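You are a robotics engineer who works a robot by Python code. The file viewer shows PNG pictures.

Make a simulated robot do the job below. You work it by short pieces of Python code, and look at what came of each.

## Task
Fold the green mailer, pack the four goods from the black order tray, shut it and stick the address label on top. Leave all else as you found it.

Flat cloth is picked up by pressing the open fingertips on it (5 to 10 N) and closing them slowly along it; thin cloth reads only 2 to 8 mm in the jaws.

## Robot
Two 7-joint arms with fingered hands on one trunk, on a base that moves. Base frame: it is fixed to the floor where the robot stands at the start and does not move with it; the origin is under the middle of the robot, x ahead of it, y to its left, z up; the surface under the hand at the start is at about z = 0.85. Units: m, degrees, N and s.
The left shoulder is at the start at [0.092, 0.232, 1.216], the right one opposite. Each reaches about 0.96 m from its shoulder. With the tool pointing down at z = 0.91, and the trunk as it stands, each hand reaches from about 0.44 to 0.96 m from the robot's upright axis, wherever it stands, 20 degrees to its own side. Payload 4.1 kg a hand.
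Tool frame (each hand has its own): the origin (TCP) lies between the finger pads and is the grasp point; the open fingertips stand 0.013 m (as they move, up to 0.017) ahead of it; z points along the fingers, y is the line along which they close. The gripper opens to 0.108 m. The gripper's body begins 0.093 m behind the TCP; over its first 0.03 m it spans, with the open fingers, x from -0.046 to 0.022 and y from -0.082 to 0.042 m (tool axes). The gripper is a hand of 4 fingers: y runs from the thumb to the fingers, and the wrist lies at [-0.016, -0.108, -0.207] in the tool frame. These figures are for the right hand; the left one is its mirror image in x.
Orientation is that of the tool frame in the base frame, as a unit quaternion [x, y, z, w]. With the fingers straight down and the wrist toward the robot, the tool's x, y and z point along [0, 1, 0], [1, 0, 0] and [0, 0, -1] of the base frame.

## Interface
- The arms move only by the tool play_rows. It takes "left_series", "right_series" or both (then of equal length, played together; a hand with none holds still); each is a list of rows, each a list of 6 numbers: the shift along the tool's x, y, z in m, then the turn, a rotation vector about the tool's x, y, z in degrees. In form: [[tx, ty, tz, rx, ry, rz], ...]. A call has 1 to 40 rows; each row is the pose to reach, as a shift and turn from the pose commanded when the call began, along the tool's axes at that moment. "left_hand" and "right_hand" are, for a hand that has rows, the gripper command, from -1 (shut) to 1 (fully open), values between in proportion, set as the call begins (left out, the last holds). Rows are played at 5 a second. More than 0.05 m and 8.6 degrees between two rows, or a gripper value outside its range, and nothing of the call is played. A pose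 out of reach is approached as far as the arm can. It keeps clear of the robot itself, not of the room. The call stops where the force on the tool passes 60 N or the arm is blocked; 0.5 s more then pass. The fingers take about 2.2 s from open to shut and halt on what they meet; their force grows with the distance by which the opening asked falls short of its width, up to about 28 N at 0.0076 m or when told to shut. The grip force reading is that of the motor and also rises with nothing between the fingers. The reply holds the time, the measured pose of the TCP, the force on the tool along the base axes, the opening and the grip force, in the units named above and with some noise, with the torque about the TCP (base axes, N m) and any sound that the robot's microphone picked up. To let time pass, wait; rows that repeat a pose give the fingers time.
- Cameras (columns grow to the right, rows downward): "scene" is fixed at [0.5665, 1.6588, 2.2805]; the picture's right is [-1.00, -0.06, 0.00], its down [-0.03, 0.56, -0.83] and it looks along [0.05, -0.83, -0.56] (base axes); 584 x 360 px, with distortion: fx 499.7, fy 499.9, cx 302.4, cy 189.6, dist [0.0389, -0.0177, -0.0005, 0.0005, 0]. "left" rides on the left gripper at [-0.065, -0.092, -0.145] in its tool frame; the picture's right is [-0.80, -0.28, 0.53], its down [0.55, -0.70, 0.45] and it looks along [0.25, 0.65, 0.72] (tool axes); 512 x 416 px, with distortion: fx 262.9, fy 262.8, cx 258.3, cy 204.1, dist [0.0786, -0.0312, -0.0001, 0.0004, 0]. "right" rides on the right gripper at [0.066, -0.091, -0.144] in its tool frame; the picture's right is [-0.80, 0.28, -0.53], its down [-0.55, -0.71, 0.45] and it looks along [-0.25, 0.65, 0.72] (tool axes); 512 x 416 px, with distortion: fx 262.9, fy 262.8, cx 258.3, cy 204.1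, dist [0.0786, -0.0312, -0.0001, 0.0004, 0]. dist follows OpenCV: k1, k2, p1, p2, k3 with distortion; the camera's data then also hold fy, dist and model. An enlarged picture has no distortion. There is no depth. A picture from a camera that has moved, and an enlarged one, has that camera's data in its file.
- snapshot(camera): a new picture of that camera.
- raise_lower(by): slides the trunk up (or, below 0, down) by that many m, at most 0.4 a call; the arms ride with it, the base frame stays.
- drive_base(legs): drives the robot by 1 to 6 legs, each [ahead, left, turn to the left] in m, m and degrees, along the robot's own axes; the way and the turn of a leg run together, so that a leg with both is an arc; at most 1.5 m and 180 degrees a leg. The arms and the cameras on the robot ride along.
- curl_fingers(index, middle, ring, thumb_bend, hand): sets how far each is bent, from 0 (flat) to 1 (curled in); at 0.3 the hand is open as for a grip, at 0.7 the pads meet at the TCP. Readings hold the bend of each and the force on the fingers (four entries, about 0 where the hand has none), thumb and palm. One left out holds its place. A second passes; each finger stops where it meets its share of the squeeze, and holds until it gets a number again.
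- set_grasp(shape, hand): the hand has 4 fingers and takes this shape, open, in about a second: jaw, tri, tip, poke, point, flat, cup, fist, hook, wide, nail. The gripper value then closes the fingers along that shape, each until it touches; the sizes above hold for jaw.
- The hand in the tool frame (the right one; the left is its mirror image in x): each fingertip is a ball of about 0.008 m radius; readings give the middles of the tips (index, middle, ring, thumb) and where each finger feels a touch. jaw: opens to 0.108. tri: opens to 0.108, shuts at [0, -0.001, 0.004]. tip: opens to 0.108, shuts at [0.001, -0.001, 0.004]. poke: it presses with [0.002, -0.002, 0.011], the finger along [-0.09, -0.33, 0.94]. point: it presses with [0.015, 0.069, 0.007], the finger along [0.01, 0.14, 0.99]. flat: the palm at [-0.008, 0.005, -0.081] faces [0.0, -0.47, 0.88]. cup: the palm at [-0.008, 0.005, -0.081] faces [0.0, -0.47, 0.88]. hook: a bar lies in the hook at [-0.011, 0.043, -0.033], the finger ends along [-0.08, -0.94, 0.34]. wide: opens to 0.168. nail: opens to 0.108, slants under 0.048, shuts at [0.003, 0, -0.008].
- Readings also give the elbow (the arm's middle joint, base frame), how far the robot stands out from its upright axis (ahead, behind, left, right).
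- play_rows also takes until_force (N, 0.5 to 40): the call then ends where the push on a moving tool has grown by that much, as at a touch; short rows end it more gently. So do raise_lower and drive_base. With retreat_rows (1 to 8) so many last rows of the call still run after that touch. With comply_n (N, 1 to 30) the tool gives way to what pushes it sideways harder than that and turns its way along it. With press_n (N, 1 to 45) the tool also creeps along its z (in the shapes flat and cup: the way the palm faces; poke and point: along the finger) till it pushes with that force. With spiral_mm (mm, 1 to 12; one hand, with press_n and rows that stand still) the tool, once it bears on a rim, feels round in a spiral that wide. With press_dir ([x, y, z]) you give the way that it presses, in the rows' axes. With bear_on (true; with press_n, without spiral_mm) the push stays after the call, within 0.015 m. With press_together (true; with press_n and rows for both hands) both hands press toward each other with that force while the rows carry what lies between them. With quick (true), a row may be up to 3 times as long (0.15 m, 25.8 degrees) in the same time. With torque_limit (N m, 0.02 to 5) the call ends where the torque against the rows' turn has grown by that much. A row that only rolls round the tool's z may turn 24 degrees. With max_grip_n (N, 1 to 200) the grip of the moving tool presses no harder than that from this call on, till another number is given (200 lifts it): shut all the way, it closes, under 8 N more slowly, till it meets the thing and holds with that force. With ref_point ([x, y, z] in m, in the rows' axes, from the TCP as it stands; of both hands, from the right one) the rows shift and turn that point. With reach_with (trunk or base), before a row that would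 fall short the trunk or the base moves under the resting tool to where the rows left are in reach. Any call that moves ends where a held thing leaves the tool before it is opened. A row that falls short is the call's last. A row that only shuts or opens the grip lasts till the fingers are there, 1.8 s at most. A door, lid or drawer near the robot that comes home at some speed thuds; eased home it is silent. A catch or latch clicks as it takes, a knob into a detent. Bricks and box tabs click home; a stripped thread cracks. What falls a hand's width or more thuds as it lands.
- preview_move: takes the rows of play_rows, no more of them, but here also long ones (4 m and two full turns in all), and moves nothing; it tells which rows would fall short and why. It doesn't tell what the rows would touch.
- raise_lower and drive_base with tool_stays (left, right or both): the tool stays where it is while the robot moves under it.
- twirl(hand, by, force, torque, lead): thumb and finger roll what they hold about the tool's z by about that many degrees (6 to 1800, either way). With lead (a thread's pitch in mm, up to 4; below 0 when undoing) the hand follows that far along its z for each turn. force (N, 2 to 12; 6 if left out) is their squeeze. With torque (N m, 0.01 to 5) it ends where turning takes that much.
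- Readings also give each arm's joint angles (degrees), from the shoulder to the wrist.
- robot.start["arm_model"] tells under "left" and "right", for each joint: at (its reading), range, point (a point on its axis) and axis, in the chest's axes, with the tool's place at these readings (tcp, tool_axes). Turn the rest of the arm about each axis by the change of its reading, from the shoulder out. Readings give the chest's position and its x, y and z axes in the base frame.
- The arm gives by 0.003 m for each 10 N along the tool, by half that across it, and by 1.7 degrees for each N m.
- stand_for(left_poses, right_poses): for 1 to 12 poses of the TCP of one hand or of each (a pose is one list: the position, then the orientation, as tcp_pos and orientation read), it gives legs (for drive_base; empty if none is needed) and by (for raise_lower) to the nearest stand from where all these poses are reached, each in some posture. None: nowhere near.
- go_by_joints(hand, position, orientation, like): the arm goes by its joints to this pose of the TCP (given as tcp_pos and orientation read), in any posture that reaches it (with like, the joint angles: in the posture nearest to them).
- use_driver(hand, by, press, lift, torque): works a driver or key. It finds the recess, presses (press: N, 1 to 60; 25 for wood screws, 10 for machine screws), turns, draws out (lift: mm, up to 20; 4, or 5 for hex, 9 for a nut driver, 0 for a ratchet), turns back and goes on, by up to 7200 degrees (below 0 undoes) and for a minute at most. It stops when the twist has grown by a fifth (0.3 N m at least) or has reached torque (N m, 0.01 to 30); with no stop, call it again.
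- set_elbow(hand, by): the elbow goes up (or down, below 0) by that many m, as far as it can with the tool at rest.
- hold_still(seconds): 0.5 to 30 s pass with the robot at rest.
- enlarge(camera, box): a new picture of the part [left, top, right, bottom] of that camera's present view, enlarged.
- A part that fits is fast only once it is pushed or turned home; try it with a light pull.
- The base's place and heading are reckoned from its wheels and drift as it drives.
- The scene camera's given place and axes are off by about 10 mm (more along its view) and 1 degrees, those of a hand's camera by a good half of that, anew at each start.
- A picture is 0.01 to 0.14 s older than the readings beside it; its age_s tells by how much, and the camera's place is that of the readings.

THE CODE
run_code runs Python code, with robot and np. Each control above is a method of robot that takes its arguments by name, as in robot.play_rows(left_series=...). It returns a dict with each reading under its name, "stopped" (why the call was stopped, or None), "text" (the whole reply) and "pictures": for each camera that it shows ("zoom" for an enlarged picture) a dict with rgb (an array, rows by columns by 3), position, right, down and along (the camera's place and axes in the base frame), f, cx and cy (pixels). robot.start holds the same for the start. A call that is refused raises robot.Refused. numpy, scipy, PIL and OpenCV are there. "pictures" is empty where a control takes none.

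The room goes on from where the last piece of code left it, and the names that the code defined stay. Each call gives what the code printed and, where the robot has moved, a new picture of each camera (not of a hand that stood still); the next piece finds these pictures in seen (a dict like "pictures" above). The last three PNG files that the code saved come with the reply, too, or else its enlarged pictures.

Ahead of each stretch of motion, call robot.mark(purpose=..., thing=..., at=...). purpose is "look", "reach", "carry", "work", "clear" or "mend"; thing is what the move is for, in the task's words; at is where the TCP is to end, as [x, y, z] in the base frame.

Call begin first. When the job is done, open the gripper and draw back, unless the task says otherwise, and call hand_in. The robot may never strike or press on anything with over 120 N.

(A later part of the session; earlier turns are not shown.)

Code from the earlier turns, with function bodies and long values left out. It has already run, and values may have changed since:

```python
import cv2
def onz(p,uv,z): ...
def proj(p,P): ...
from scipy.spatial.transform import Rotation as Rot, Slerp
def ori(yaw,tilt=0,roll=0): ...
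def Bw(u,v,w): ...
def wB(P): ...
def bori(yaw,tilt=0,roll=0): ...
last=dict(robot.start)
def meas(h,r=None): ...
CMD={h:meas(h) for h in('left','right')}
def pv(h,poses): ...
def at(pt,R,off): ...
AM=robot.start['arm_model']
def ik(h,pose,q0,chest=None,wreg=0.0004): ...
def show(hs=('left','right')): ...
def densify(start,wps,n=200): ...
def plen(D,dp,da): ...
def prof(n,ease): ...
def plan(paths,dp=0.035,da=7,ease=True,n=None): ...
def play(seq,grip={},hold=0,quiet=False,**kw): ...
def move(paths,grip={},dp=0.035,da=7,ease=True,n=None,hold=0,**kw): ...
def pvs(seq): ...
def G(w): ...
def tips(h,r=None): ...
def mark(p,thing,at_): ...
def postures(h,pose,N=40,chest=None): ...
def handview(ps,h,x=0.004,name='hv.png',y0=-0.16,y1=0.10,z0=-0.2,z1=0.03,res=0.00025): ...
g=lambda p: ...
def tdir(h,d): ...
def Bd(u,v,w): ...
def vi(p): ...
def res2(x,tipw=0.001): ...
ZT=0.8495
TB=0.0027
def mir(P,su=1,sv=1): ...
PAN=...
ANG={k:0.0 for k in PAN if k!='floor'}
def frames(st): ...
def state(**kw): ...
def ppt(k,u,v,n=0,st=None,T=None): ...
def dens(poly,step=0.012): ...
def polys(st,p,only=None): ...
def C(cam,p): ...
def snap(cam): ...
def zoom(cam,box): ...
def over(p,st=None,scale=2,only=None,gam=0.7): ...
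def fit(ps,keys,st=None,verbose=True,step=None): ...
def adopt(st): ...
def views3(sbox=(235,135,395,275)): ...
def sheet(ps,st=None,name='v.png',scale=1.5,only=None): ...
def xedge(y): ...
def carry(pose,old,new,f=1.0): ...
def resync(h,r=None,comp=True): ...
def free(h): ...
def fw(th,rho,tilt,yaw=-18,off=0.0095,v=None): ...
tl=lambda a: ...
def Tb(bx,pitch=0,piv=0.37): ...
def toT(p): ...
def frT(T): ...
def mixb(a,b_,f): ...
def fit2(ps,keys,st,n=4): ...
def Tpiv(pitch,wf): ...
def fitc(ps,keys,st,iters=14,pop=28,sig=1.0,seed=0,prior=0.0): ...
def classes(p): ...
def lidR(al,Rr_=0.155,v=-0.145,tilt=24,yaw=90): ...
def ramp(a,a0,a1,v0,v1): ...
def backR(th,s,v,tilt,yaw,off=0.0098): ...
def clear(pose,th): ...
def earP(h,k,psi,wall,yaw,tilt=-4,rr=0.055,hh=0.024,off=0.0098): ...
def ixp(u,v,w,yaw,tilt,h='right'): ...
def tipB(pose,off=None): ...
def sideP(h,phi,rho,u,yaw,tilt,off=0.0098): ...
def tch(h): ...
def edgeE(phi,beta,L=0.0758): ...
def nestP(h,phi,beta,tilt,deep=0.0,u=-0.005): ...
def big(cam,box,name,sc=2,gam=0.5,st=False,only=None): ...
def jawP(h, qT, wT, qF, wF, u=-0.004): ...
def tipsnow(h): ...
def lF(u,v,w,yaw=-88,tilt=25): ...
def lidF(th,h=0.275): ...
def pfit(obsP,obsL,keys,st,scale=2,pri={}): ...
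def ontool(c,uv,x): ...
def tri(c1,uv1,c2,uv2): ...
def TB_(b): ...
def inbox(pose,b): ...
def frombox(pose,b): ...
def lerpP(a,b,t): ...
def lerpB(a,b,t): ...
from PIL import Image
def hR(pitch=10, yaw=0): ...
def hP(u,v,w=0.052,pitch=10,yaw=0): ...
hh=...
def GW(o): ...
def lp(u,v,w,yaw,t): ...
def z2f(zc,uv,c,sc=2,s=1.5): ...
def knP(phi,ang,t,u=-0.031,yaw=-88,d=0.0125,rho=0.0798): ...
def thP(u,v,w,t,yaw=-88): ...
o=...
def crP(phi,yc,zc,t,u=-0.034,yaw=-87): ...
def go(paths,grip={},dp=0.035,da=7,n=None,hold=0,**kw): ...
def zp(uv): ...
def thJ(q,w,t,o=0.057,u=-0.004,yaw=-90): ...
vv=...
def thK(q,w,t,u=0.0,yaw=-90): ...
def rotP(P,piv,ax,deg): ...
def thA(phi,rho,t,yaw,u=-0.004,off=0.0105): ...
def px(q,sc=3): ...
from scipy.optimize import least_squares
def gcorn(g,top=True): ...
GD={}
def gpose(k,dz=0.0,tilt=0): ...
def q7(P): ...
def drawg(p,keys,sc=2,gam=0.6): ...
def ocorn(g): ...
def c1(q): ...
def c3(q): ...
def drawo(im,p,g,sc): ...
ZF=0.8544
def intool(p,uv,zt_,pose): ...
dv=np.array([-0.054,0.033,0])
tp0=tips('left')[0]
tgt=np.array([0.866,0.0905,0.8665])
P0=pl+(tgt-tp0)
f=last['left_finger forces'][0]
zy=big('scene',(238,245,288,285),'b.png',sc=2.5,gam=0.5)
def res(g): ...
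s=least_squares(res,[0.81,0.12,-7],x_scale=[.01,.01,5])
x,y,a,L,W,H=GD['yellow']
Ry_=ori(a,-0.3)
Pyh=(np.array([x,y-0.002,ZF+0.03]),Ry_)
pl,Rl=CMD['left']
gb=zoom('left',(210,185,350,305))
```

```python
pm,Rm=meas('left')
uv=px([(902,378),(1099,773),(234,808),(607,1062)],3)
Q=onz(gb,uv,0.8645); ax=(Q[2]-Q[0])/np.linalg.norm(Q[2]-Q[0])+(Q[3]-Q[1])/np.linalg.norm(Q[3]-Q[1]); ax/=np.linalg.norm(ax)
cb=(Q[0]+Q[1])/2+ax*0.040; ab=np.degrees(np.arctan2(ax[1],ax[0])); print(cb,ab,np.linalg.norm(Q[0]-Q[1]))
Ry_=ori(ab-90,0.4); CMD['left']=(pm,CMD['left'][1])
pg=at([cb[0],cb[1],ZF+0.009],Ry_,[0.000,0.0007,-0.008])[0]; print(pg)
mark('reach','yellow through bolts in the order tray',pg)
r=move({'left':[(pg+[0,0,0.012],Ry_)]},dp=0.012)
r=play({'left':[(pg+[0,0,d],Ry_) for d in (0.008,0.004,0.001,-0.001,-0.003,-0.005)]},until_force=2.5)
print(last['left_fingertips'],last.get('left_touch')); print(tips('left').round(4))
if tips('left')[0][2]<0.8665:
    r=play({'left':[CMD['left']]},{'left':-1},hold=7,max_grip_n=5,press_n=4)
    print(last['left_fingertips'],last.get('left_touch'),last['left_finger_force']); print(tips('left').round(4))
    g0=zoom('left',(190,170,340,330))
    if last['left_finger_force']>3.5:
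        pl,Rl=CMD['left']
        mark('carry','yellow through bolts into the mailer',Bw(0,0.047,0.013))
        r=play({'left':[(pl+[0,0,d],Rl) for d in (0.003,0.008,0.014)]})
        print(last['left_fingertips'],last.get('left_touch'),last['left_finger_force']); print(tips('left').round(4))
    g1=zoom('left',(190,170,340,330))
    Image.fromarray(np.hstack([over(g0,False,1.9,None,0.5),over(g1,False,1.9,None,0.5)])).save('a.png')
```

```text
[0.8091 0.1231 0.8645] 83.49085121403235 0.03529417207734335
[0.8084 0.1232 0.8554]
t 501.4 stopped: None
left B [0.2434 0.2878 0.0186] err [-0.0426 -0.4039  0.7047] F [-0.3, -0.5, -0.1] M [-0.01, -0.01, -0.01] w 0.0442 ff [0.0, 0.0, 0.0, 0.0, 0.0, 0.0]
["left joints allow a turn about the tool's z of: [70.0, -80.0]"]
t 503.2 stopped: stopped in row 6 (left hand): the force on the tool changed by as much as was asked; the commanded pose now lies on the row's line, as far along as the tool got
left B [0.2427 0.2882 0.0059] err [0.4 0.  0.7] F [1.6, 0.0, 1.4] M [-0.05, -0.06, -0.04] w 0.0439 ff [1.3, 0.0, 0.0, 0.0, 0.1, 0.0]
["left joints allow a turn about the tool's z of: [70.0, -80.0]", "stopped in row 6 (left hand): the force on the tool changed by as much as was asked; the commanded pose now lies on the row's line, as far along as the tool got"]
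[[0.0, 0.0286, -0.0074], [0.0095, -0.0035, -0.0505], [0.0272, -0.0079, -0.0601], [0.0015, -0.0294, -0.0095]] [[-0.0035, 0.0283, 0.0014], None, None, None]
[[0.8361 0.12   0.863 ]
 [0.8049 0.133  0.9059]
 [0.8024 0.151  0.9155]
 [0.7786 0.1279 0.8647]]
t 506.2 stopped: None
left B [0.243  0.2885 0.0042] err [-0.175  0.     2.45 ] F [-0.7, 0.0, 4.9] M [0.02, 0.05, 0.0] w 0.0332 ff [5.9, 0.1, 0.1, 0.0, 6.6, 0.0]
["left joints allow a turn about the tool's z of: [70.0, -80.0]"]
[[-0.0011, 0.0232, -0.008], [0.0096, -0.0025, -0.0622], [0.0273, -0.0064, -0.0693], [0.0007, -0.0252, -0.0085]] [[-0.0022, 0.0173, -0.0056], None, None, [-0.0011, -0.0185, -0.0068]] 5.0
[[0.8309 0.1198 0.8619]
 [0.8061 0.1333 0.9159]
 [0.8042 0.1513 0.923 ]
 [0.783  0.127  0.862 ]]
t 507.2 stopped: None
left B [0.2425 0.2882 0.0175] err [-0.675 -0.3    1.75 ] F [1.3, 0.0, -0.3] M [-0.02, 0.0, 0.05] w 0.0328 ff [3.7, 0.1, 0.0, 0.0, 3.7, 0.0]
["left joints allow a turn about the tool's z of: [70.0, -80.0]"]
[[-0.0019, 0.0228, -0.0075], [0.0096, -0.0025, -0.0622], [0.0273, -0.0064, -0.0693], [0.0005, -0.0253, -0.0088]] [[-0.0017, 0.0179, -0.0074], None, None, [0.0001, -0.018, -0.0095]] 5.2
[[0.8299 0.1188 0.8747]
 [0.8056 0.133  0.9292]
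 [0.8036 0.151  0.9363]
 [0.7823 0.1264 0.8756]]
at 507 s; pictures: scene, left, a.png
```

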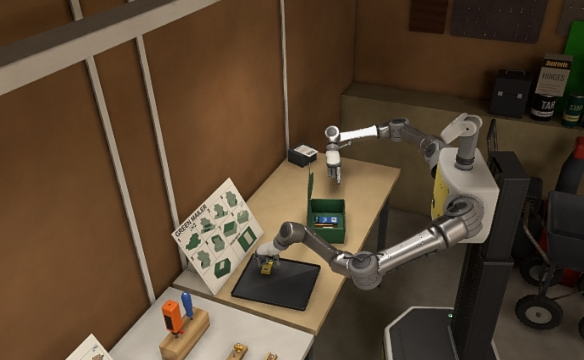

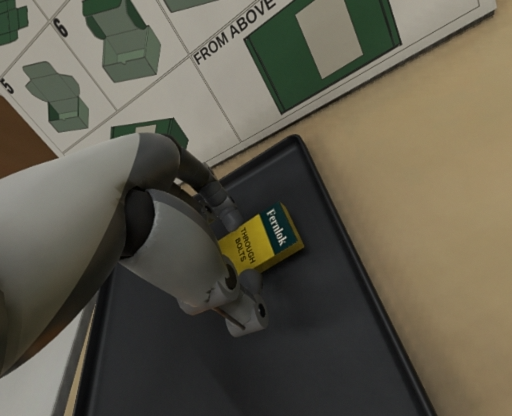

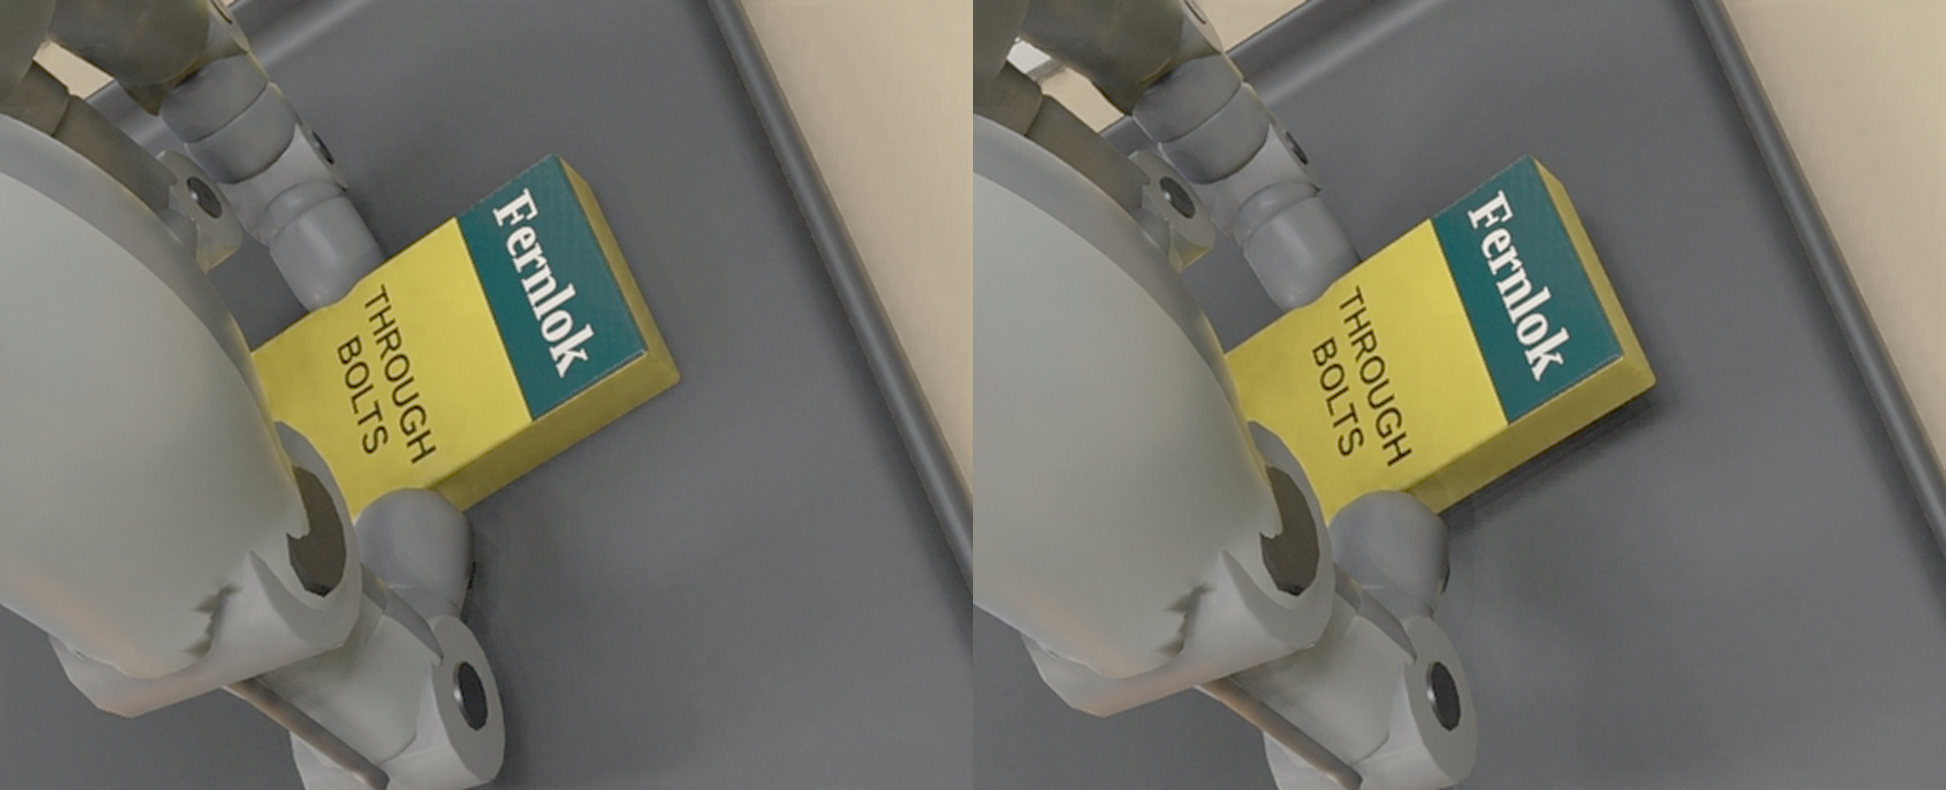

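```python
Rp=bori(0,0.4); Pp=(Bw(-0.002,0.049,0.0125),Rp)
path=[(np.array([0.77,0.125,0.878]),ori(-6,0.4)),(np.array([0.67,0.115,0.893]),ori(-4,0.4)),(np.array([0.585,0.075,0.925]),ori(-2,0.4)),(Bw(-0.006,0.18,0.10),Rp),(Bw(-0.004,0.13,0.103),Rp),(Bw(-0.003,0.062,0.098),Rp),(Bw(-0.002,0.049,0.072),Rp),(Pp[0]+[0,0,0.007],Rp)]
sq=plan({'left':path},0.038,7.5); chk=pvs(sq); print(len(sq['left']),chk)
if chk==['every row is in reach']:
    r=play(sq)
    print(last['left_fingertips'],last.get('left_touch'),last['left_finger_force'])
    if not r['stopped']:
        r=play({'left':[(Pp[0]+[0,0,d],Rp) for d in (0.003,0.0,-0.002)]},until_force=2.0)
    big('left',(170,130,390,340),'a.png',sc=2.2,gam=0.4)
```

```text
15 ['every row is in reach']
t 510.7 stopped: None
left B [-0.0034  0.0473  0.0193] err [-1.4 -1.7 -0.2] F [-0.4, 0.2, -0.8] M [-0.01, 0.01, -0.03] w 0.0311 ff [4.5, 0.0, 0.0, 0.0, 4.4, 0.1]
["left joints allow a turn about the tool's z of: [250.0, -70.0]"]
[[-0.0017, 0.0227, -0.0078], [0.0096, -0.0025, -0.0622], [0.0268, -0.0053, -0.0698], [-0.0003, -0.0241, -0.0093]] [[-0.0012, 0.0186, -0.0083], None, None, [0.0008, -0.0176, -0.0091]] 5.1
t 512.0 stopped: stopped in row 3 (left hand): the force on the tool changed by as much as was asked; the commanded pose now lies on the row's line, as far along as the tool got
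left B [-0.0037  0.0479  0.0136] err [0. 0. 0.] F [1.5, -0.5, 0.6] M [-0.01, -0.02, 0.0] w 0.0323 ff [5.4, 0.1, 0.0, 0.0, 4.6, 0.0]
["left joints allow a turn about the tool's z of: [250.0, -80.0]", "stopped in row 3 (left hand): the force on the tool changed by as much as was asked; the commanded pose now lies on the row's line, as far along as the tool got"]
at 512 s; pictures: scene, left, a.png
```

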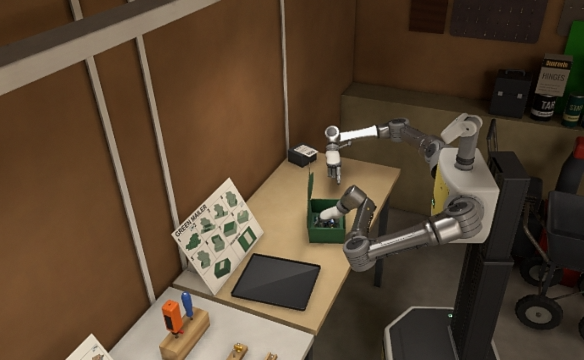

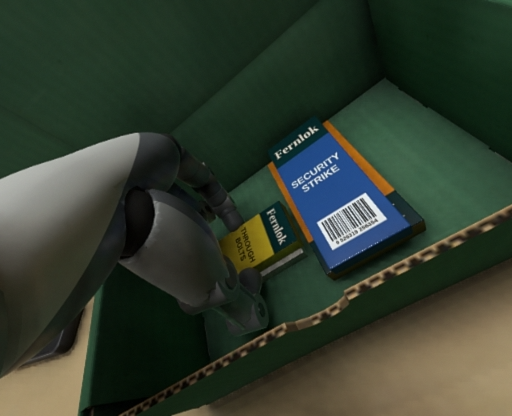

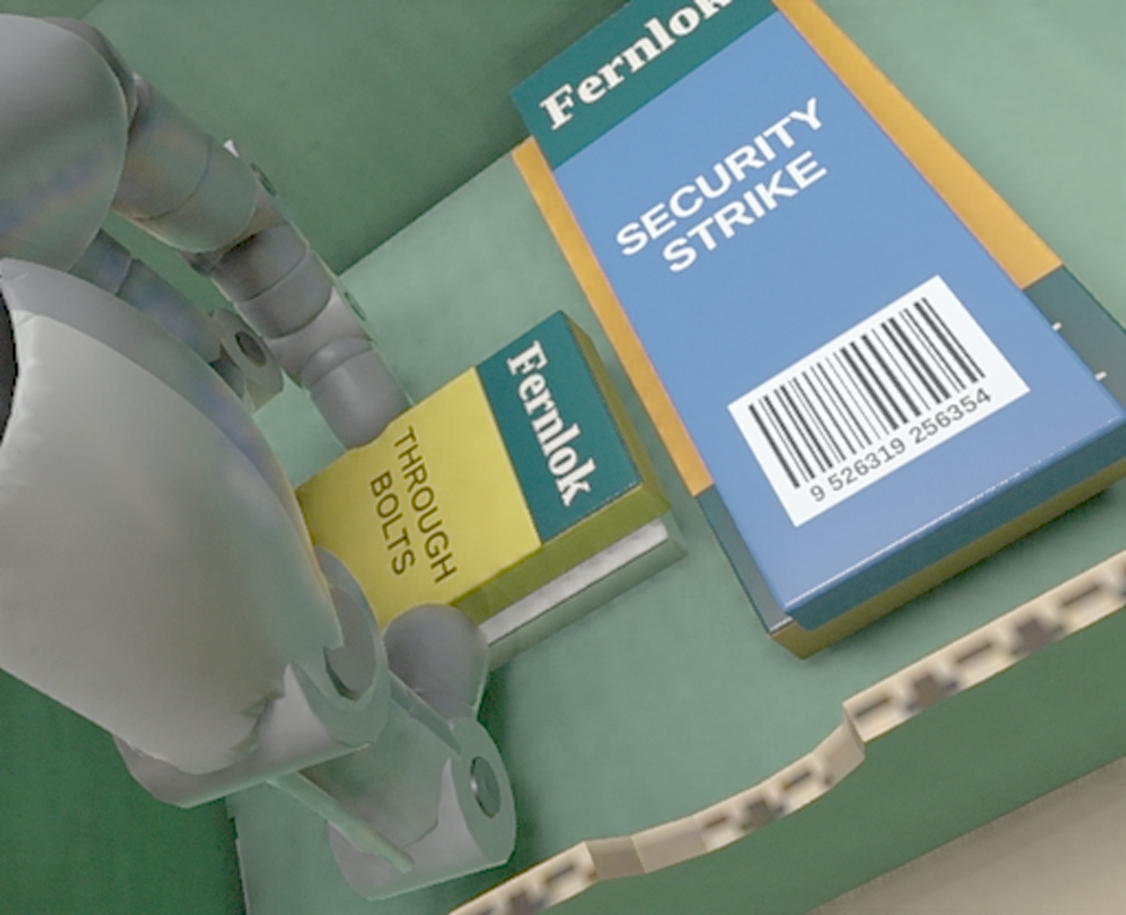

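```python
from matplotlib.path import Path as MPath
def chain(mcp,tip,L=(0.045,0.025,0.018),k=0.75):
    d=np.array(tip[1:])-np.array(mcp[1:]); D=np.linalg.norm(d)
    from scipy.optimize import brentq
    def pts(q):
        a=np.array([0,-q,-q*(1+k)]); return np.cumsum(np.array(L)[:,None]*np.c_[np.sin(a),np.cos(a)],0)
    q=0.0 if D>=sum(L)-1e-5 else brentq(lambda q:np.linalg.norm(pts(q)[-1])-D,0,1.9)
    P=pts(q); a=np.arctan2(d[0],d[1])-np.arctan2(P[-1][0],P[-1][1]); c,s=np.cos(a),np.sin(a)
    P=np.c_[c*P[:,0]+s*P[:,1],-s*P[:,0]+c*P[:,1]]+np.array(mcp[1:])
    xs=mcp[0]+(tip[0]-mcp[0])*np.cumsum(L)/sum(L)
    return [np.array(mcp,float)]+[np.r_[x,p] for x,p in zip(xs,P)]
MCP=[(-0.014,0.025,-0.068),(0.010,0.025,-0.066),(0.033,0.022,-0.071)]
def handpts(h,o,shape='jaw'):
    c=(o+0.0155)/2; out=[]
    if shape=='jaw': T=[(-0.009,c,0.004),(0.010,c,0.004),(0.028,c,0.0)]; th=np.array([0.007*c/0.061,-c,0.003]); be=np.radians(np.interp(o,[0,0.05,0.108],[30,28,0]))
    else: T=[(-0.001,c-0.002,-0.008),(0.0095,-0.004,-0.051),(0.027,-0.007,-0.06)]; th=np.array([0.001,-c+0.001,-0.009]); be=np.radians(70)
    def seg(nm,a,b,r0,r1,n=5):
        for t in np.linspace(0,1,n): out.append((nm,a+(b-a)*t,r0+(r1-r0)*t))
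    for nm,m,t in zip(('ix','mi','ri'),MCP,T):
        J=chain(m,t); seg(nm,J[0],J[1],0.012,0.010); seg(nm,J[1],J[2],0.010,0.008,4); seg(nm,J[2],J[3],0.008,0.0068,3); out.append((nm+'T',J[3],0.0063))
    ip=th-0.021*np.array([0,np.sin(be),np.cos(be)]); mc=np.array([0.0,min(-0.028,-0.044+(0.067-c)*0.35),-0.058])
    seg('th',ip,th,0.011,0.007,4); out.append(('thT',th,0.0066)); seg('th',mc,ip,0.014,0.011); seg('th',np.array([-0.002,-0.04,-0.10]),mc,0.022,0.015)
    for x in np.linspace(-0.010,0.036,4): seg('palm',np.array([x,0.02,-0.075]),np.array([x*0.7+0.004,-0.06,-0.135]),0.015,0.022,7)
    seg('wrist',np.array([0.012,-0.07,-0.15]),np.array([0.016,-0.108,-0.207]),0.038,0.05,4)
    seg('cam',np.array([-0.065,-0.092,-0.145]),np.array([-0.02,-0.11,-0.19]),0.02,0.012,4)
    nm=[o_[0] for o_ in out]; P=np.array([o_[1] for o_ in out]); r=np.array([o_[2] for o_ in out])
    if h=='right': P[:,0]*=-1
    return np.array(nm),P,r
def pdist(P,k,T):
    q=(P-T[k][:3,3])@T[k][:3,:3]; poly=np.array(PAN[k][2]); A=poly; B_=np.roll(poly,-1,0)
    d=q[:,None,:2]-A; e=B_-A; t=np.clip((d*e).sum(2)/(e*e).sum(1),0,1); de=np.linalg.norm(d-t[...,None]*e,axis=2).min(1)
    de[MPath(poly).contains_points(q[:,:2])]=0
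    return np.hypot(de,np.maximum(np.abs(q[:,2])-TB/2,0))
def clear(h,pose,o,st,shape='jaw',keys=('lid','tuck','duL','duR','back','front','outL','outR','spL','spR'),lim=0.012):
    nm,P,r=handpts(h,o,shape); W=P@pose[1].T+pose[0]; T=frames(st); out={}
    for k in keys:
        d=pdist(W,k,T)-r
        for n in set(nm):
            m=d[nm==n].min()
            if m<lim and not (n+'T' in set(nm) and abs(m-(d[nm==n+'T'].min()))<0.0011): out[n+'/'+k]=round(m*1000,1)
    d=W[:,2]-r-ZT
    if d.min()<0.03: out[nm[d.argmin()]+'/table']=round(d.min()*1000,1)
    return out
def Rax(ax,deg): return Rot.from_rotvec(np.asarray(ax,float)/np.linalg.norm(ax)*np.radians(deg)).as_matrix()
def lidF(st):
    T=frames(st)['lid']; o=T[:3,:3]@np.array([0.1535,0,0])+T[:3,3]
    return o,T[:3,0],T[:3,1],T[:3,2]   # origin on hinge, h, v, a
st0=state(); o,hh,vv,aa=lidF(st0); print(wB(o),hh.round(3),vv.round(3),aa.round(3))
def cgrip(h,st,a,b,ht,psi,lam,op):
    o,hh,vv,aa=lidF(st); s=1 if h=='left' else -1; bb=vv*s
    c,sn=np.cos(np.radians(psi)),np.sin(np.radians(psi))
    y=-aa*c-bb*sn; z0=aa*sn-bb*c; z=z0*np.cos(np.radians(lam))-hh*np.sin(np.radians(lam))
    R=np.c_[np.cross(y,z),y,z]; cc=(op+0.0155)/2
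    return at(o+hh*ht+aa*a+bb*(0.1025+b),R,[s*0.007*cc/0.061,-cc,0.003])
qL=np.array(last['left_joint angles']); qR=np.array(last['right_joint angles']); print(qL,qR)
rg=np.random.default_rng(0)
def bestik(h,poses,chest=None,n=10):
    lo,hi=np.array(AM[h]['range']).T; best=None
    for i in range(n):
        q=np.array(last[h+'_joint angles']) if i==0 else lo+(hi-lo)*rg.random(7); Q=[]; e=0
        for P in poses:
            q,ep,ea=ik(h,P,q,chest); Q.append(q); e=max(e,ep*1000+ea)
        Q=np.array(Q); m=min((Q-lo).min(),(hi-Q).min())
        if best is None or (e-m*0.02)<best[0]: best=(e-m*0.02,e,m,Q,i)
        if i==0 and e<1 and m>8: break
    return best
for psi in (30,40):
  for lam in (25,45,60):
    for h in ('left','right'):
        S=[(state(duL=3,duR=3),0.0,0.076),(state(duL=60,duR=60),0.060,0.042),(state(duL=91,duR=91),0.060,0.007),(state(duL=91,duR=91,back=91,lid=25),0.06,0.007),(state(duL=91,duR=91,back=91,lid=47),0.06,0.007)]
        for s_ in S: s_[0]['tuck']=55
        Ps=[cgrip(h,s_,a,b,0.10,psi,lam,0.075) for s_,a,b in S]
        b_=bestik(h,Ps,n=4)
        print(psi,lam,h,'err %.1f margin %.0f seed %d'%(b_[1],b_[2],b_[4]),b_[3][0].round(),b_[3][-1].round())
        if h=='left':
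            for P,(s_,_,_) in zip(Ps,S): print('     ',clear(h,P,0.075,s_))
```

```text
Traceback (most recent call last):
  File "code251", line 1, in <module>
    from matplotlib.path import Path as MPath
ModuleNotFoundError: No module named 'matplotlib'
at 512 s; pictures: none, as the robot has not moved
```

```python
from scipy.optimize import brentq
def chain(mcp,tip,L=(0.045,0.025,0.018),k=0.75):
    d=np.array(tip[1:])-np.array(mcp[1:]); D=np.linalg.norm(d)
    def pts(q):
        a=np.array([0,-q,-q*(1+k)]); return np.cumsum(np.array(L)[:,None]*np.c_[np.sin(a),np.cos(a)],0)
    q=0.0 if D>=sum(L)-1e-5 else (1.9 if np.linalg.norm(pts(1.9)[-1])>D else brentq(lambda q:np.linalg.norm(pts(q)[-1])-D,0,1.9))
    P=pts(q); a=np.arctan2(d[0],d[1])-np.arctan2(P[-1][0],P[-1][1]); c,s=np.cos(a),np.sin(a)
    P=np.c_[c*P[:,0]+s*P[:,1],-s*P[:,0]+c*P[:,1]]+np.array(mcp[1:])
    xs=mcp[0]+(tip[0]-mcp[0])*np.cumsum(L)/sum(L)
    return [np.array(mcp,float)]+[np.r_[x,p] for x,p in zip(xs,P)]
MCP=[(-0.014,0.025,-0.068),(0.010,0.025,-0.066),(0.033,0.022,-0.071)]
def handpts(h,o,shape='jaw'):
    c=(o+0.0155)/2; out=[]
    if shape=='jaw': T=[(-0.009,c,0.004),(0.010,c,0.004),(0.028,c,0.0)]; th=np.array([0.007*c/0.061,-c,0.003]); be=np.radians(np.interp(o,[0,0.05,0.108],[30,28,0]))
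    else: T=[(-0.001,c-0.002,-0.008),(0.0095,-0.004,-0.051),(0.027,-0.007,-0.06)]; th=np.array([0.001,-c+0.001,-0.009]); be=np.radians(70)
    def seg(nm,a,b,r0,r1,n=5):
        for t in np.linspace(0,1,n): out.append((nm,a+(b-a)*t,r0+(r1-r0)*t))
    for nm,m,t in zip(('ix','mi','ri'),MCP,T):
        J=chain(m,t); seg(nm,J[0],J[1],0.012,0.010); seg(nm,J[1],J[2],0.010,0.008,4); seg(nm,J[2],J[3],0.008,0.0068,3); out.append((nm+'T',J[3],0.0063))
    ip=th-0.021*np.array([0,np.sin(be),np.cos(be)]); mc=np.array([0.0,min(-0.028,-0.044+(0.067-c)*0.35),-0.058])
    seg('th',ip,th,0.011,0.007,4); out.append(('thT',th,0.0066)); seg('th',mc,ip,0.014,0.011); seg('th',np.array([-0.002,-0.04,-0.10]),mc,0.022,0.015)
    for x in np.linspace(-0.010,0.036,4): seg('palm',np.array([x,0.02,-0.075]),np.array([x*0.7+0.004,-0.06,-0.135]),0.015,0.022,7)
    seg('wrist',np.array([0.012,-0.07,-0.15]),np.array([0.016,-0.108,-0.207]),0.038,0.05,4)
    seg('cam',np.array([-0.065,-0.092,-0.145]),np.array([-0.02,-0.11,-0.19]),0.02,0.012,4)
    nm=[o_[0] for o_ in out]; P=np.array([o_[1] for o_ in out]); r=np.array([o_[2] for o_ in out])
    if h=='right': P[:,0]*=-1
    return np.array(nm),P,r
def pdist(P,k,T):
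    q=(P-T[k][:3,3])@T[k][:3,:3]; poly=np.array(PAN[k][2]); A=poly; B_=np.roll(poly,-1,0)
    d=q[:,None,:2]-A; e=B_-A; t=np.clip((d*e).sum(2)/((e*e).sum(1)+1e-15),0,1); de=np.linalg.norm(d-t[...,None]*e,axis=2).min(1)
    pc=(poly*1000).astype(np.float32); ins=np.array([cv2.pointPolygonTest(pc,(float(x*1000),float(y*1000)),False)>0 for x,y in q[:,:2]])
    de[ins]=0
    return np.hypot(de,np.maximum(np.abs(q[:,2])-TB/2,0))
def clear(h,pose,o,st,shape='jaw',keys=('lid','tuck','duL','duR','back','front','outL','outR','spL','spR'),lim=0.012):
    nm,P,r=handpts(h,o,shape); W=P@pose[1].T+pose[0]; T=frames(st); out={}
    for k in keys:
        d=pdist(W,k,T)-r
        for n in sorted(set(nm)):
            m=d[nm==n].min()
            if m<lim and not (n+'T' in set(nm) and abs(m-(d[nm==n+'T'].min()))<0.0011): out[str(n)+'/'+k]=round(float(m)*1000,1)
    d=W[:,2]-r-ZT
    if d.min()<0.03: out[str(nm[d.argmin()])+'/table']=round(float(d.min())*1000,1)
    return out
def Rax(ax,deg): return Rot.from_rotvec(np.asarray(ax,float)/np.linalg.norm(ax)*np.radians(deg)).as_matrix()
def lidF(st):
    T=frames(st)['lid']; o=T[:3,:3]@np.array([0.1535,0,0])+T[:3,3]
    return o,T[:3,0],T[:3,1],T[:3,2]   # origin on hinge, h, v, a
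st0=state(); o,hh,vv,aa=lidF(st0); print(wB(o),hh.round(3),vv.round(3),aa.round(3))
def cgrip(h,st,a,b,ht,psi,lam,op):
    o,hh,vv,aa=lidF(st); s=1 if h=='left' else -1; bb=vv*s
    c,sn=np.cos(np.radians(psi)),np.sin(np.radians(psi))
    y=-aa*c-bb*sn; z0=aa*sn-bb*c; z=z0*np.cos(np.radians(lam))-hh*np.sin(np.radians(lam))
    R=np.c_[np.cross(y,z),y,z]; cc=(op+0.0155)/2
    return at(o+hh*ht+aa*a+bb*(0.1025+b),R,[s*0.007*cc/0.061,-cc,0.003])
qL=np.array(last['left_joint angles']); qR=np.array(last['right_joint angles']); print(qL,qR)
rg=np.random.default_rng(0)
def bestik(h,poses,chest=None,n=10):
    lo,hi=np.array(AM[h]['range']).T; best=None
    for i in range(n):
        q=np.array(last[h+'_joint angles']) if i==0 else lo+(hi-lo)*rg.random(7); Q=[]; e=0
        for P in poses:
            q,ep,ea=ik(h,P,q,chest); Q.append(q); e=max(e,ep*1000+ea)
        Q=np.array(Q); m=min((Q-lo).min(),(hi-Q).min())
        if best is None or (e-m*0.02)<best[0]: best=(e-m*0.02,e,m,Q,i)
        if i==0 and e<1 and m>8: break
    return best
for psi in (30,40):
  for lam in (25,45,60):
    for h in ('left','right'):
        S=[(state(duL=3,duR=3),0.0,0.076),(state(duL=60,duR=60),0.060,0.042),(state(duL=91,duR=91),0.060,0.007),(state(duL=91,duR=91,back=91,lid=25),0.06,0.007),(state(duL=91,duR=91,back=91,lid=47),0.06,0.007)]
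        for s_ in S: s_[0]['tuck']=55
        Ps=[cgrip(h,s_,a,b,0.10,psi,lam,0.075) for s_,a,b in S]
        b_=bestik(h,Ps,n=4)
        print(psi,lam,h,'err %.1f margin %.0f seed %d'%(b_[1],b_[2],b_[4]),b_[3][0].round(),b_[3][-1].round())
        if h=='left' and psi==40:
            for P,(s_,_,_) in zip(Ps,S): print('     ',clear(h,P,0.075,s_))
```

```text
[0.0803 0.     0.0792] [0.044 0.    0.999] [0. 1. 0.] [-0.999  0.     0.044]
[ 66.3  15.9 -80.  107.   29.  -97.3 100.3] [ 30.   77.4 -37.5  77.5 -45.3  81.1  84.2]
30 25 left err 0.1 margin 22 seed 0 [ 48.  20. -13.  85.  86. -73.  35.] [ 24.  18. -28. 122.  57. -48.  10.]
30 25 right err 0.1 margin 4 seed 0 [ 56.  54. -52.  37. -31.  87. 158.] [ 13.  57. -17.  94. -40.  53. 122.]
30 45 left err 0.1 margin 17 seed 0 [ 55.  28. -27.  91.  79. -71.  38.] [ 27.  21. -43. 127.  19. -48.  32.]
30 45 right err 0.0 margin 3 seed 0 [ 58.  61. -53.  52. -44.  76. 157.] [  6.  62. -14. 107. -54.  33. 125.]
30 60 left err 0.0 margin 16 seed 0 [ 61.  33. -38.  96.  73. -71.  42.] [ 33.  25. -56. 128.  -6. -57.  49.]
30 60 right err 0.1 margin 0 seed 0 [ 60.  66. -52.  62. -56.  69. 160.] [  6.  72. -21. 116. -66.  11. 133.]
40 25 left err 0.1 margin 24 seed 0 [ 53.  17. -10.  75.  91. -83.  25.] [ 28.  14. -25. 120.  62. -61.   5.]
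      {'thT/duL': 0.7}
      {'ixT/lid': -2.8, 'miT/lid': 2.4, 'riT/lid': 9.6, 'miT/duL': 11.4, 'thT/duL': -0.3}
      {'ixT/lid': -2.8, 'miT/lid': 2.4, 'riT/lid': 9.6, 'thT/duL': 0.1}
      {'ixT/lid': -2.8, 'miT/lid': 2.4, 'riT/lid': 9.6, 'thT/duL': 0.1}
      {'ixT/lid': -2.8, 'miT/lid': 2.4, 'riT/lid': 9.6, 'thT/duL': 0.1}
40 25 right err 0.1 margin 14 seed 1 [  60.   47.  -20.   42.  122. -101.   -4.] [ 16.  51.   1. 111. 117. -65. -26.]
40 45 left err 0.1 margin 17 seed 0 [ 57.  23. -22.  83.  84. -79.  26.] [ 30.  20. -40. 127.  31. -57.  20.]
      {'thT/duL': 0.7}
      {'ixT/lid': -5.2, 'miT/lid': 3.4, 'miT/duL': 11.2, 'thT/duL': -0.3}
      {'ixT/lid': -5.2, 'miT/lid': 3.4, 'palm/lid': 11.9, 'ix/tuck': 10.8, 'palm/tuck': 11.7, 'thT/duL': 0.1}
      {'ixT/lid': -5.2, 'miT/lid': 3.4, 'palm/lid': 11.9, 'ix/tuck': 10.8, 'palm/tuck': 11.7, 'thT/duL': 0.1}
      {'ixT/lid': -5.2, 'miT/lid': 3.4, 'palm/lid': 11.9, 'ix/tuck': 10.8, 'palm/tuck': 11.7, 'thT/duL': 0.1}
40 45 right err 0.0 margin 10 seed 0 [ 62.  56. -54.  42. -44.  87. 149.] [ 12.  65. -18. 106. -55.  39. 124.]
40 60 left err 0.1 margin 16 seed 0 [ 61.  28. -33.  90.  78. -77.  29.] [ 34.  23. -53. 128.   6. -60.  33.]
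      {'thT/duL': 0.7}
      {'ixT/lid': -6.3, 'miT/lid': 4.0, 'ix/tuck': 5.2, 'ix/duL': 11.6, 'miT/duL': 11.1, 'thT/duL': -0.3}
      {'ixT/lid': -6.3, 'miT/lid': 4.0, 'palm/lid': 11.2, 'ix/tuck': 5.2, 'mi/tuck': 9.0, 'palm/tuck': 10.6, 'thT/duL': 0.1}
      {'ixT/lid': -6.3, 'miT/lid': 4.0, 'palm/lid': 11.2, 'ix/tuck': 5.2, 'mi/tuck': 9.0, 'palm/tuck': 10.6, 'thT/duL': 0.1}
      {'ixT/lid': -6.3, 'miT/lid': 4.0, 'palm/lid': 11.2, 'ix/tuck': 5.2, 'mi/tuck': 9.0, 'palm/tuck': 10.6, 'thT/duL': 0.1}
40 60 right err 0.0 margin 8 seed 0 [ 62.  62. -53.  55. -54.  77. 150.] [ 10.  73. -22. 115. -69.  20. 131.]
at 512 s; pictures: none, as the robot has not moved
```

```python
def tuckP(st,tau,lam,d=0.060,v=0.04,off=(0.001,0,-0.008)):
    p=ppt('tuck',0.2987+d,v,0,st)
    y=Bd(1,0,0); z=Bd(0,-np.sin(np.radians(lam)),-np.cos(np.radians(lam)))
    R=Rax(Bd(0,1,0),-tau)@np.c_[np.cross(y,z),y,z]
    return at(p,R,off)
print(Bd(1,0,0))
for lam in (0,30,50,70):
    S=[(state(tuck=g,lid=1-0.09*g),8+g*0.64) for g in (0,36,72,108)]
    Ps=[tuckP(s_,t,lam) for s_,t in S]
    pre=[(Bw(-0.004,0.05,0.12),bori(0)),(Bw(0,0.06,0.30),Ps[0][1])]
    b_=bestik('left',pre+Ps,n=1)
    print(lam,'err %.1f margin %.0f'%(b_[1],b_[2])); print(b_[3].round())
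    print([clear('left',P,0.003,s_,'nail') for P,(s_,t) in zip(Ps,S)])
    print(pv('left',pre+Ps).split('\n')[0])
sc=zoom('scene',(290,160,360,250)); rr=snap('right'); ll=snap('left')
sheet([sc,rr],None,'a.png',1.8,only=['lid','tuck','duL','duR','back','outL','outR'])
```

```text
[1. 0. 0.]
0 err 0.0 margin 0
[[  73.   17.  -70.  112.   39. -105.   98.]
 [  88.   21.  -58.  115.   50. -115.   96.]
 [  89.   19.  -63.   98.   45. -101.   87.]
 [  87.   20.  -75.  110.   20. -105.   98.]
 [  85.   17.  -93.  110.   -6. -110.  108.]
 [  82.   12. -107.   96.  -28. -115.  116.]]
[{'ixT/tuck': -0.5, 'mi/tuck': -1.9, 'ri/tuck': -0.1, 'thT/tuck': 0.3}, {'ixT/tuck': -0.4, 'mi/tuck': -1.2, 'ri/tuck': 0.2, 'thT/tuck': 0.3}, {'ixT/tuck': -0.5, 'mi/tuck': 0.2, 'ri/tuck': 1.1, 'thT/tuck': 0.0}, {'ixT/tuck': -0.8, 'mi/tuck': 1.6, 'ri/tuck': 2.6, 'thT/tuck': -0.5}]
every row is in reach
30 err 0.0 margin 10
[[  73.   17.  -70.  112.   39. -105.   98.]
 [  72.   26.  -49.  127.   37.  -97.  102.]
 [  72.   24.  -51.  109.   36.  -84.   94.]
 [  66.   24.  -61.  117.    5.  -80.   97.]
 [  59.   25.  -72.  113.  -30.  -72.  103.]
 [  59.   26.  -83.   99.  -62.  -69.  122.]]
[{'ixT/tuck': -0.7, 'mi/tuck': -6.1, 'ri/tuck': -8.3, 'thT/tuck': 0.3}, {'ixT/tuck': -0.4, 'mi/tuck': -5.9, 'ri/tuck': -9.3, 'thT/tuck': 0.3}, {'ixT/tuck': -0.3, 'mi/tuck': -6.0, 'ri/tuck': -9.3, 'thT/tuck': 0.1}, {'ixT/tuck': -0.5, 'mi/tuck': -5.3, 'ri/tuck': -8.9, 'thT/tuck': -0.4}]
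every row is in reach
50 err 0.1 margin 10
[[  73.   17.  -70.  112.   39. -105.   98.]
 [  58.   26.  -44.  130.   28.  -81.  104.]
 [  60.   23.  -45.  112.   29.  -69.   97.]
 [  51.   21.  -50.  116.    1.  -58.   93.]
 [  37.   16.  -49.  110.  -29.  -35.   89.]
 [  19.   -4.  -31.   97.  -38.    6.   58.]]
[{'ixT/tuck': -0.8, 'mi/tuck': -7.9, 'miT/tuck': 4.7, 'ri/tuck': -9.3, 'riT/tuck': 6.0, 'thT/tuck': 0.3}, {'ixT/tuck': -0.4, 'mi/tuck': -8.7, 'miT/tuck': 4.0, 'ri/tuck': -9.3, 'riT/tuck': 5.6, 'thT/tuck': 0.3}, {'ixT/tuck': -0.2, 'mi/tuck': -8.7, 'miT/tuck': 4.0, 'ri/tuck': -9.0, 'riT/tuck': 5.3, 'thT/tuck': 0.1}, {'ixT/tuck': -0.3, 'mi/tuck': -8.4, 'miT/tuck': 3.9, 'ri/tuck': -8.6, 'riT/tuck': 5.3, 'thT/tuck': -0.3}]
every row is in reach
70 err 0.0 margin 10
[[  73.   17.  -70.  112.   39. -105.   98.]
 [  43.   20.  -38.  129.   21.  -63.  102.]
 [  48.   18.  -38.  111.   25.  -52.   96.]
 [  40.   16.  -40.  112.    8.  -35.   85.]
 [  31.   12.  -40.  106.   -4.  -10.   70.]
 [  29.    9.  -39.   92.   -8.   19.   54.]]
[{'ixT/tuck': -0.9, 'mi/tuck': -8.7, 'miT/tuck': -2.5, 'palm/tuck': 9.1, 'ri/tuck': -8.3, 'riT/tuck': -1.9, 'thT/tuck': 0.2}, {'ixT/tuck': -0.4, 'mi/tuck': -8.7, 'miT/tuck': -3.6, 'palm/tuck': 9.1, 'ri/tuck': -9.3, 'riT/tuck': -0.7, 'thT/tuck': 0.3}, {'ixT/tuck': -0.2, 'mi/tuck': -8.7, 'miT/tuck': -4.7, 'palm/tuck': 8.9, 'ri/tuck': -8.7, 'riT/tuck': 0.4, 'thT/tuck': 0.1}, {'ixT/tuck': -0.2, 'mi/tuck': -8.7, 'miT/tuck': -6.0, 'palm/tuck': 7.2, 'ri/tuck': -10.0, 'riT/tuck': 1.3, 'thT/tuck': -0.2}]
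every row is in reach
at 512 s; pictures: scene, a.png
```

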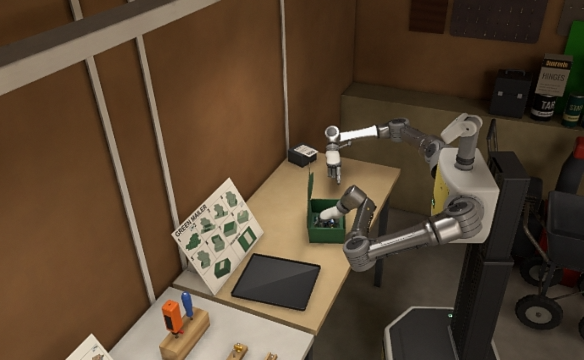

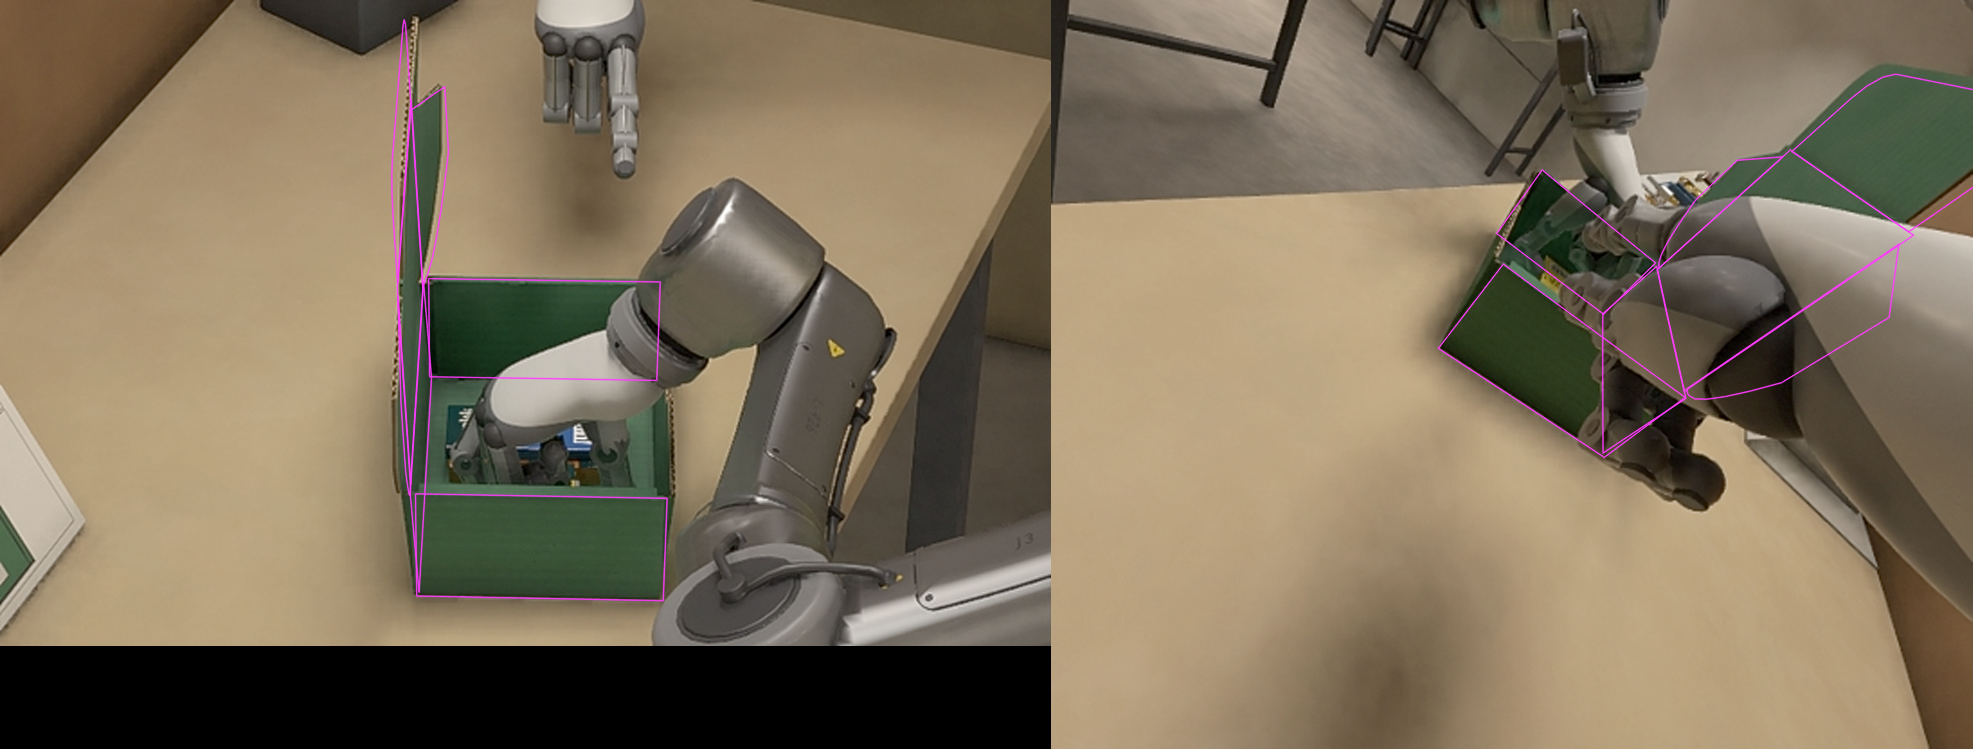

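```python
lam=45; dT=0.055; vT=0.080
ANG['tuck']=1.5; ANG['lid']=1.5
S=[(state(tuck=g,lid=1.5-0.09*g),8+g*0.64) for g in (1.5,36,72,108)]
Ps=[tuckP(s_,t,lam,dT,vT) for s_,t in S]
print([clear('left',P,0.003,s_,'nail') for P,(s_,t) in zip(Ps,S)])
Ppre=(Ps[0][0]-Ps[0][1][:,2]*0.04,Ps[0][1])
pl,Rl=CMD['left']
seqL=[(pl+[0,0,dz],Rl) for dz in (-0.001,-0.001,0.002)]
sv=dict(CMD); CMD['left']=seqL[-1]
mid=lambda t: lerpP((pl,Rl),Ppre,t)[1]
seqL+=plan({'left':[(Bw(-0.004,0.05,0.10),Rl),(Bw(-0.006,0.085,0.20),mid(0.4)),(Bw(0.008,0.125,0.285),mid(0.8)),(Bw(0.05,0.128,0.318),mid(0.95)),Ppre]},0.04,7.5)['left']
CMD['left']=sv['left']
for P in seqL[5:]: print(wB(P[0]).round(3),clear('left',P,0.048,state(),'nail'))
chk=pvs({'left':seqL+Ps[:1]}); print(len(seqL),chk)
```

```text
[{'ixT/tuck': -0.7, 'mi/tuck': -3.2, 'ri/tuck': 8.2, 'thT/tuck': 0.3}, {'ixT/tuck': -0.4, 'mi/tuck': -2.6, 'ri/tuck': 7.9, 'thT/tuck': 0.3}, {'ixT/tuck': -0.3, 'mi/tuck': -1.9, 'ri/tuck': 7.7, 'thT/tuck': 0.1}, {'ixT/tuck': -0.3, 'mi/tuck': -1.4, 'ri/tuck': 7.5, 'thT/tuck': -0.4}]
[-0.004  0.051  0.103] {}
[-0.005  0.063  0.137] {}
[-0.005  0.075  0.172] {}
[-0.005  0.088  0.206] {}
[0.    0.103 0.238] {}
[0.005 0.118 0.27 ] {}
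[0.023 0.126 0.297] {}
[0.052 0.126 0.317] {}
[0.072 0.11  0.307] {}
[0.083 0.102 0.302] {}
15 ['every row is in reach']
at 512 s; pictures: scene
```

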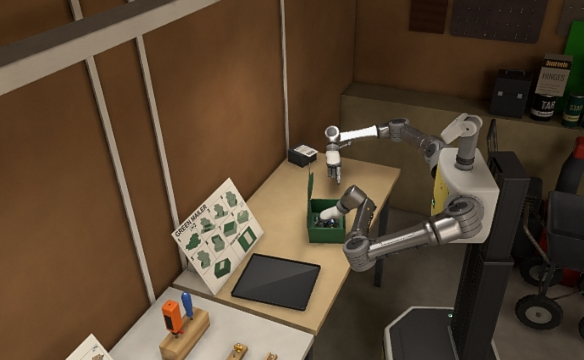

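```python
mark('reach','tuck flap of the mailer lid',Ppre[0])
r=play({'left':seqL},{'left':G(0.048)},max_grip_n=20)
l11=snap('left'); z11=zoom('left',(170,150,340,340)); r11=snap('right'); s11=zoom('scene',(290,140,360,250))
sheet([z11,s11],None,'a.png',1.8,only=['lid','tuck','duL','duR','back','outL','outR'])
sheet([l11,r11],None,'b.png',1.8,only=['lid','tuck','duL','duR','back','outL','outR'])
print(last['left_fingertips'])
```

```text
t 515.5 stopped: None
left B [0.0839 0.1049 0.3009] err [ 1.2536  2.9797 -1.4501] F [0.5, 0.2, -0.4] M [-0.01, -0.01, -0.01] w 0.0473 ff [0.0, 0.1, 0.1, 0.0, 0.0, 0.1]
["left joints allow a turn about the tool's z of: [60.0, -90.0]"]
[[-0.0002, 0.0316, -0.0072], [0.0089, -0.0035, -0.0506], [0.0272, -0.0065, -0.0596], [0.0022, -0.0316, -0.0091]]
at 515 s; pictures: scene, left, a.png, b.png
```

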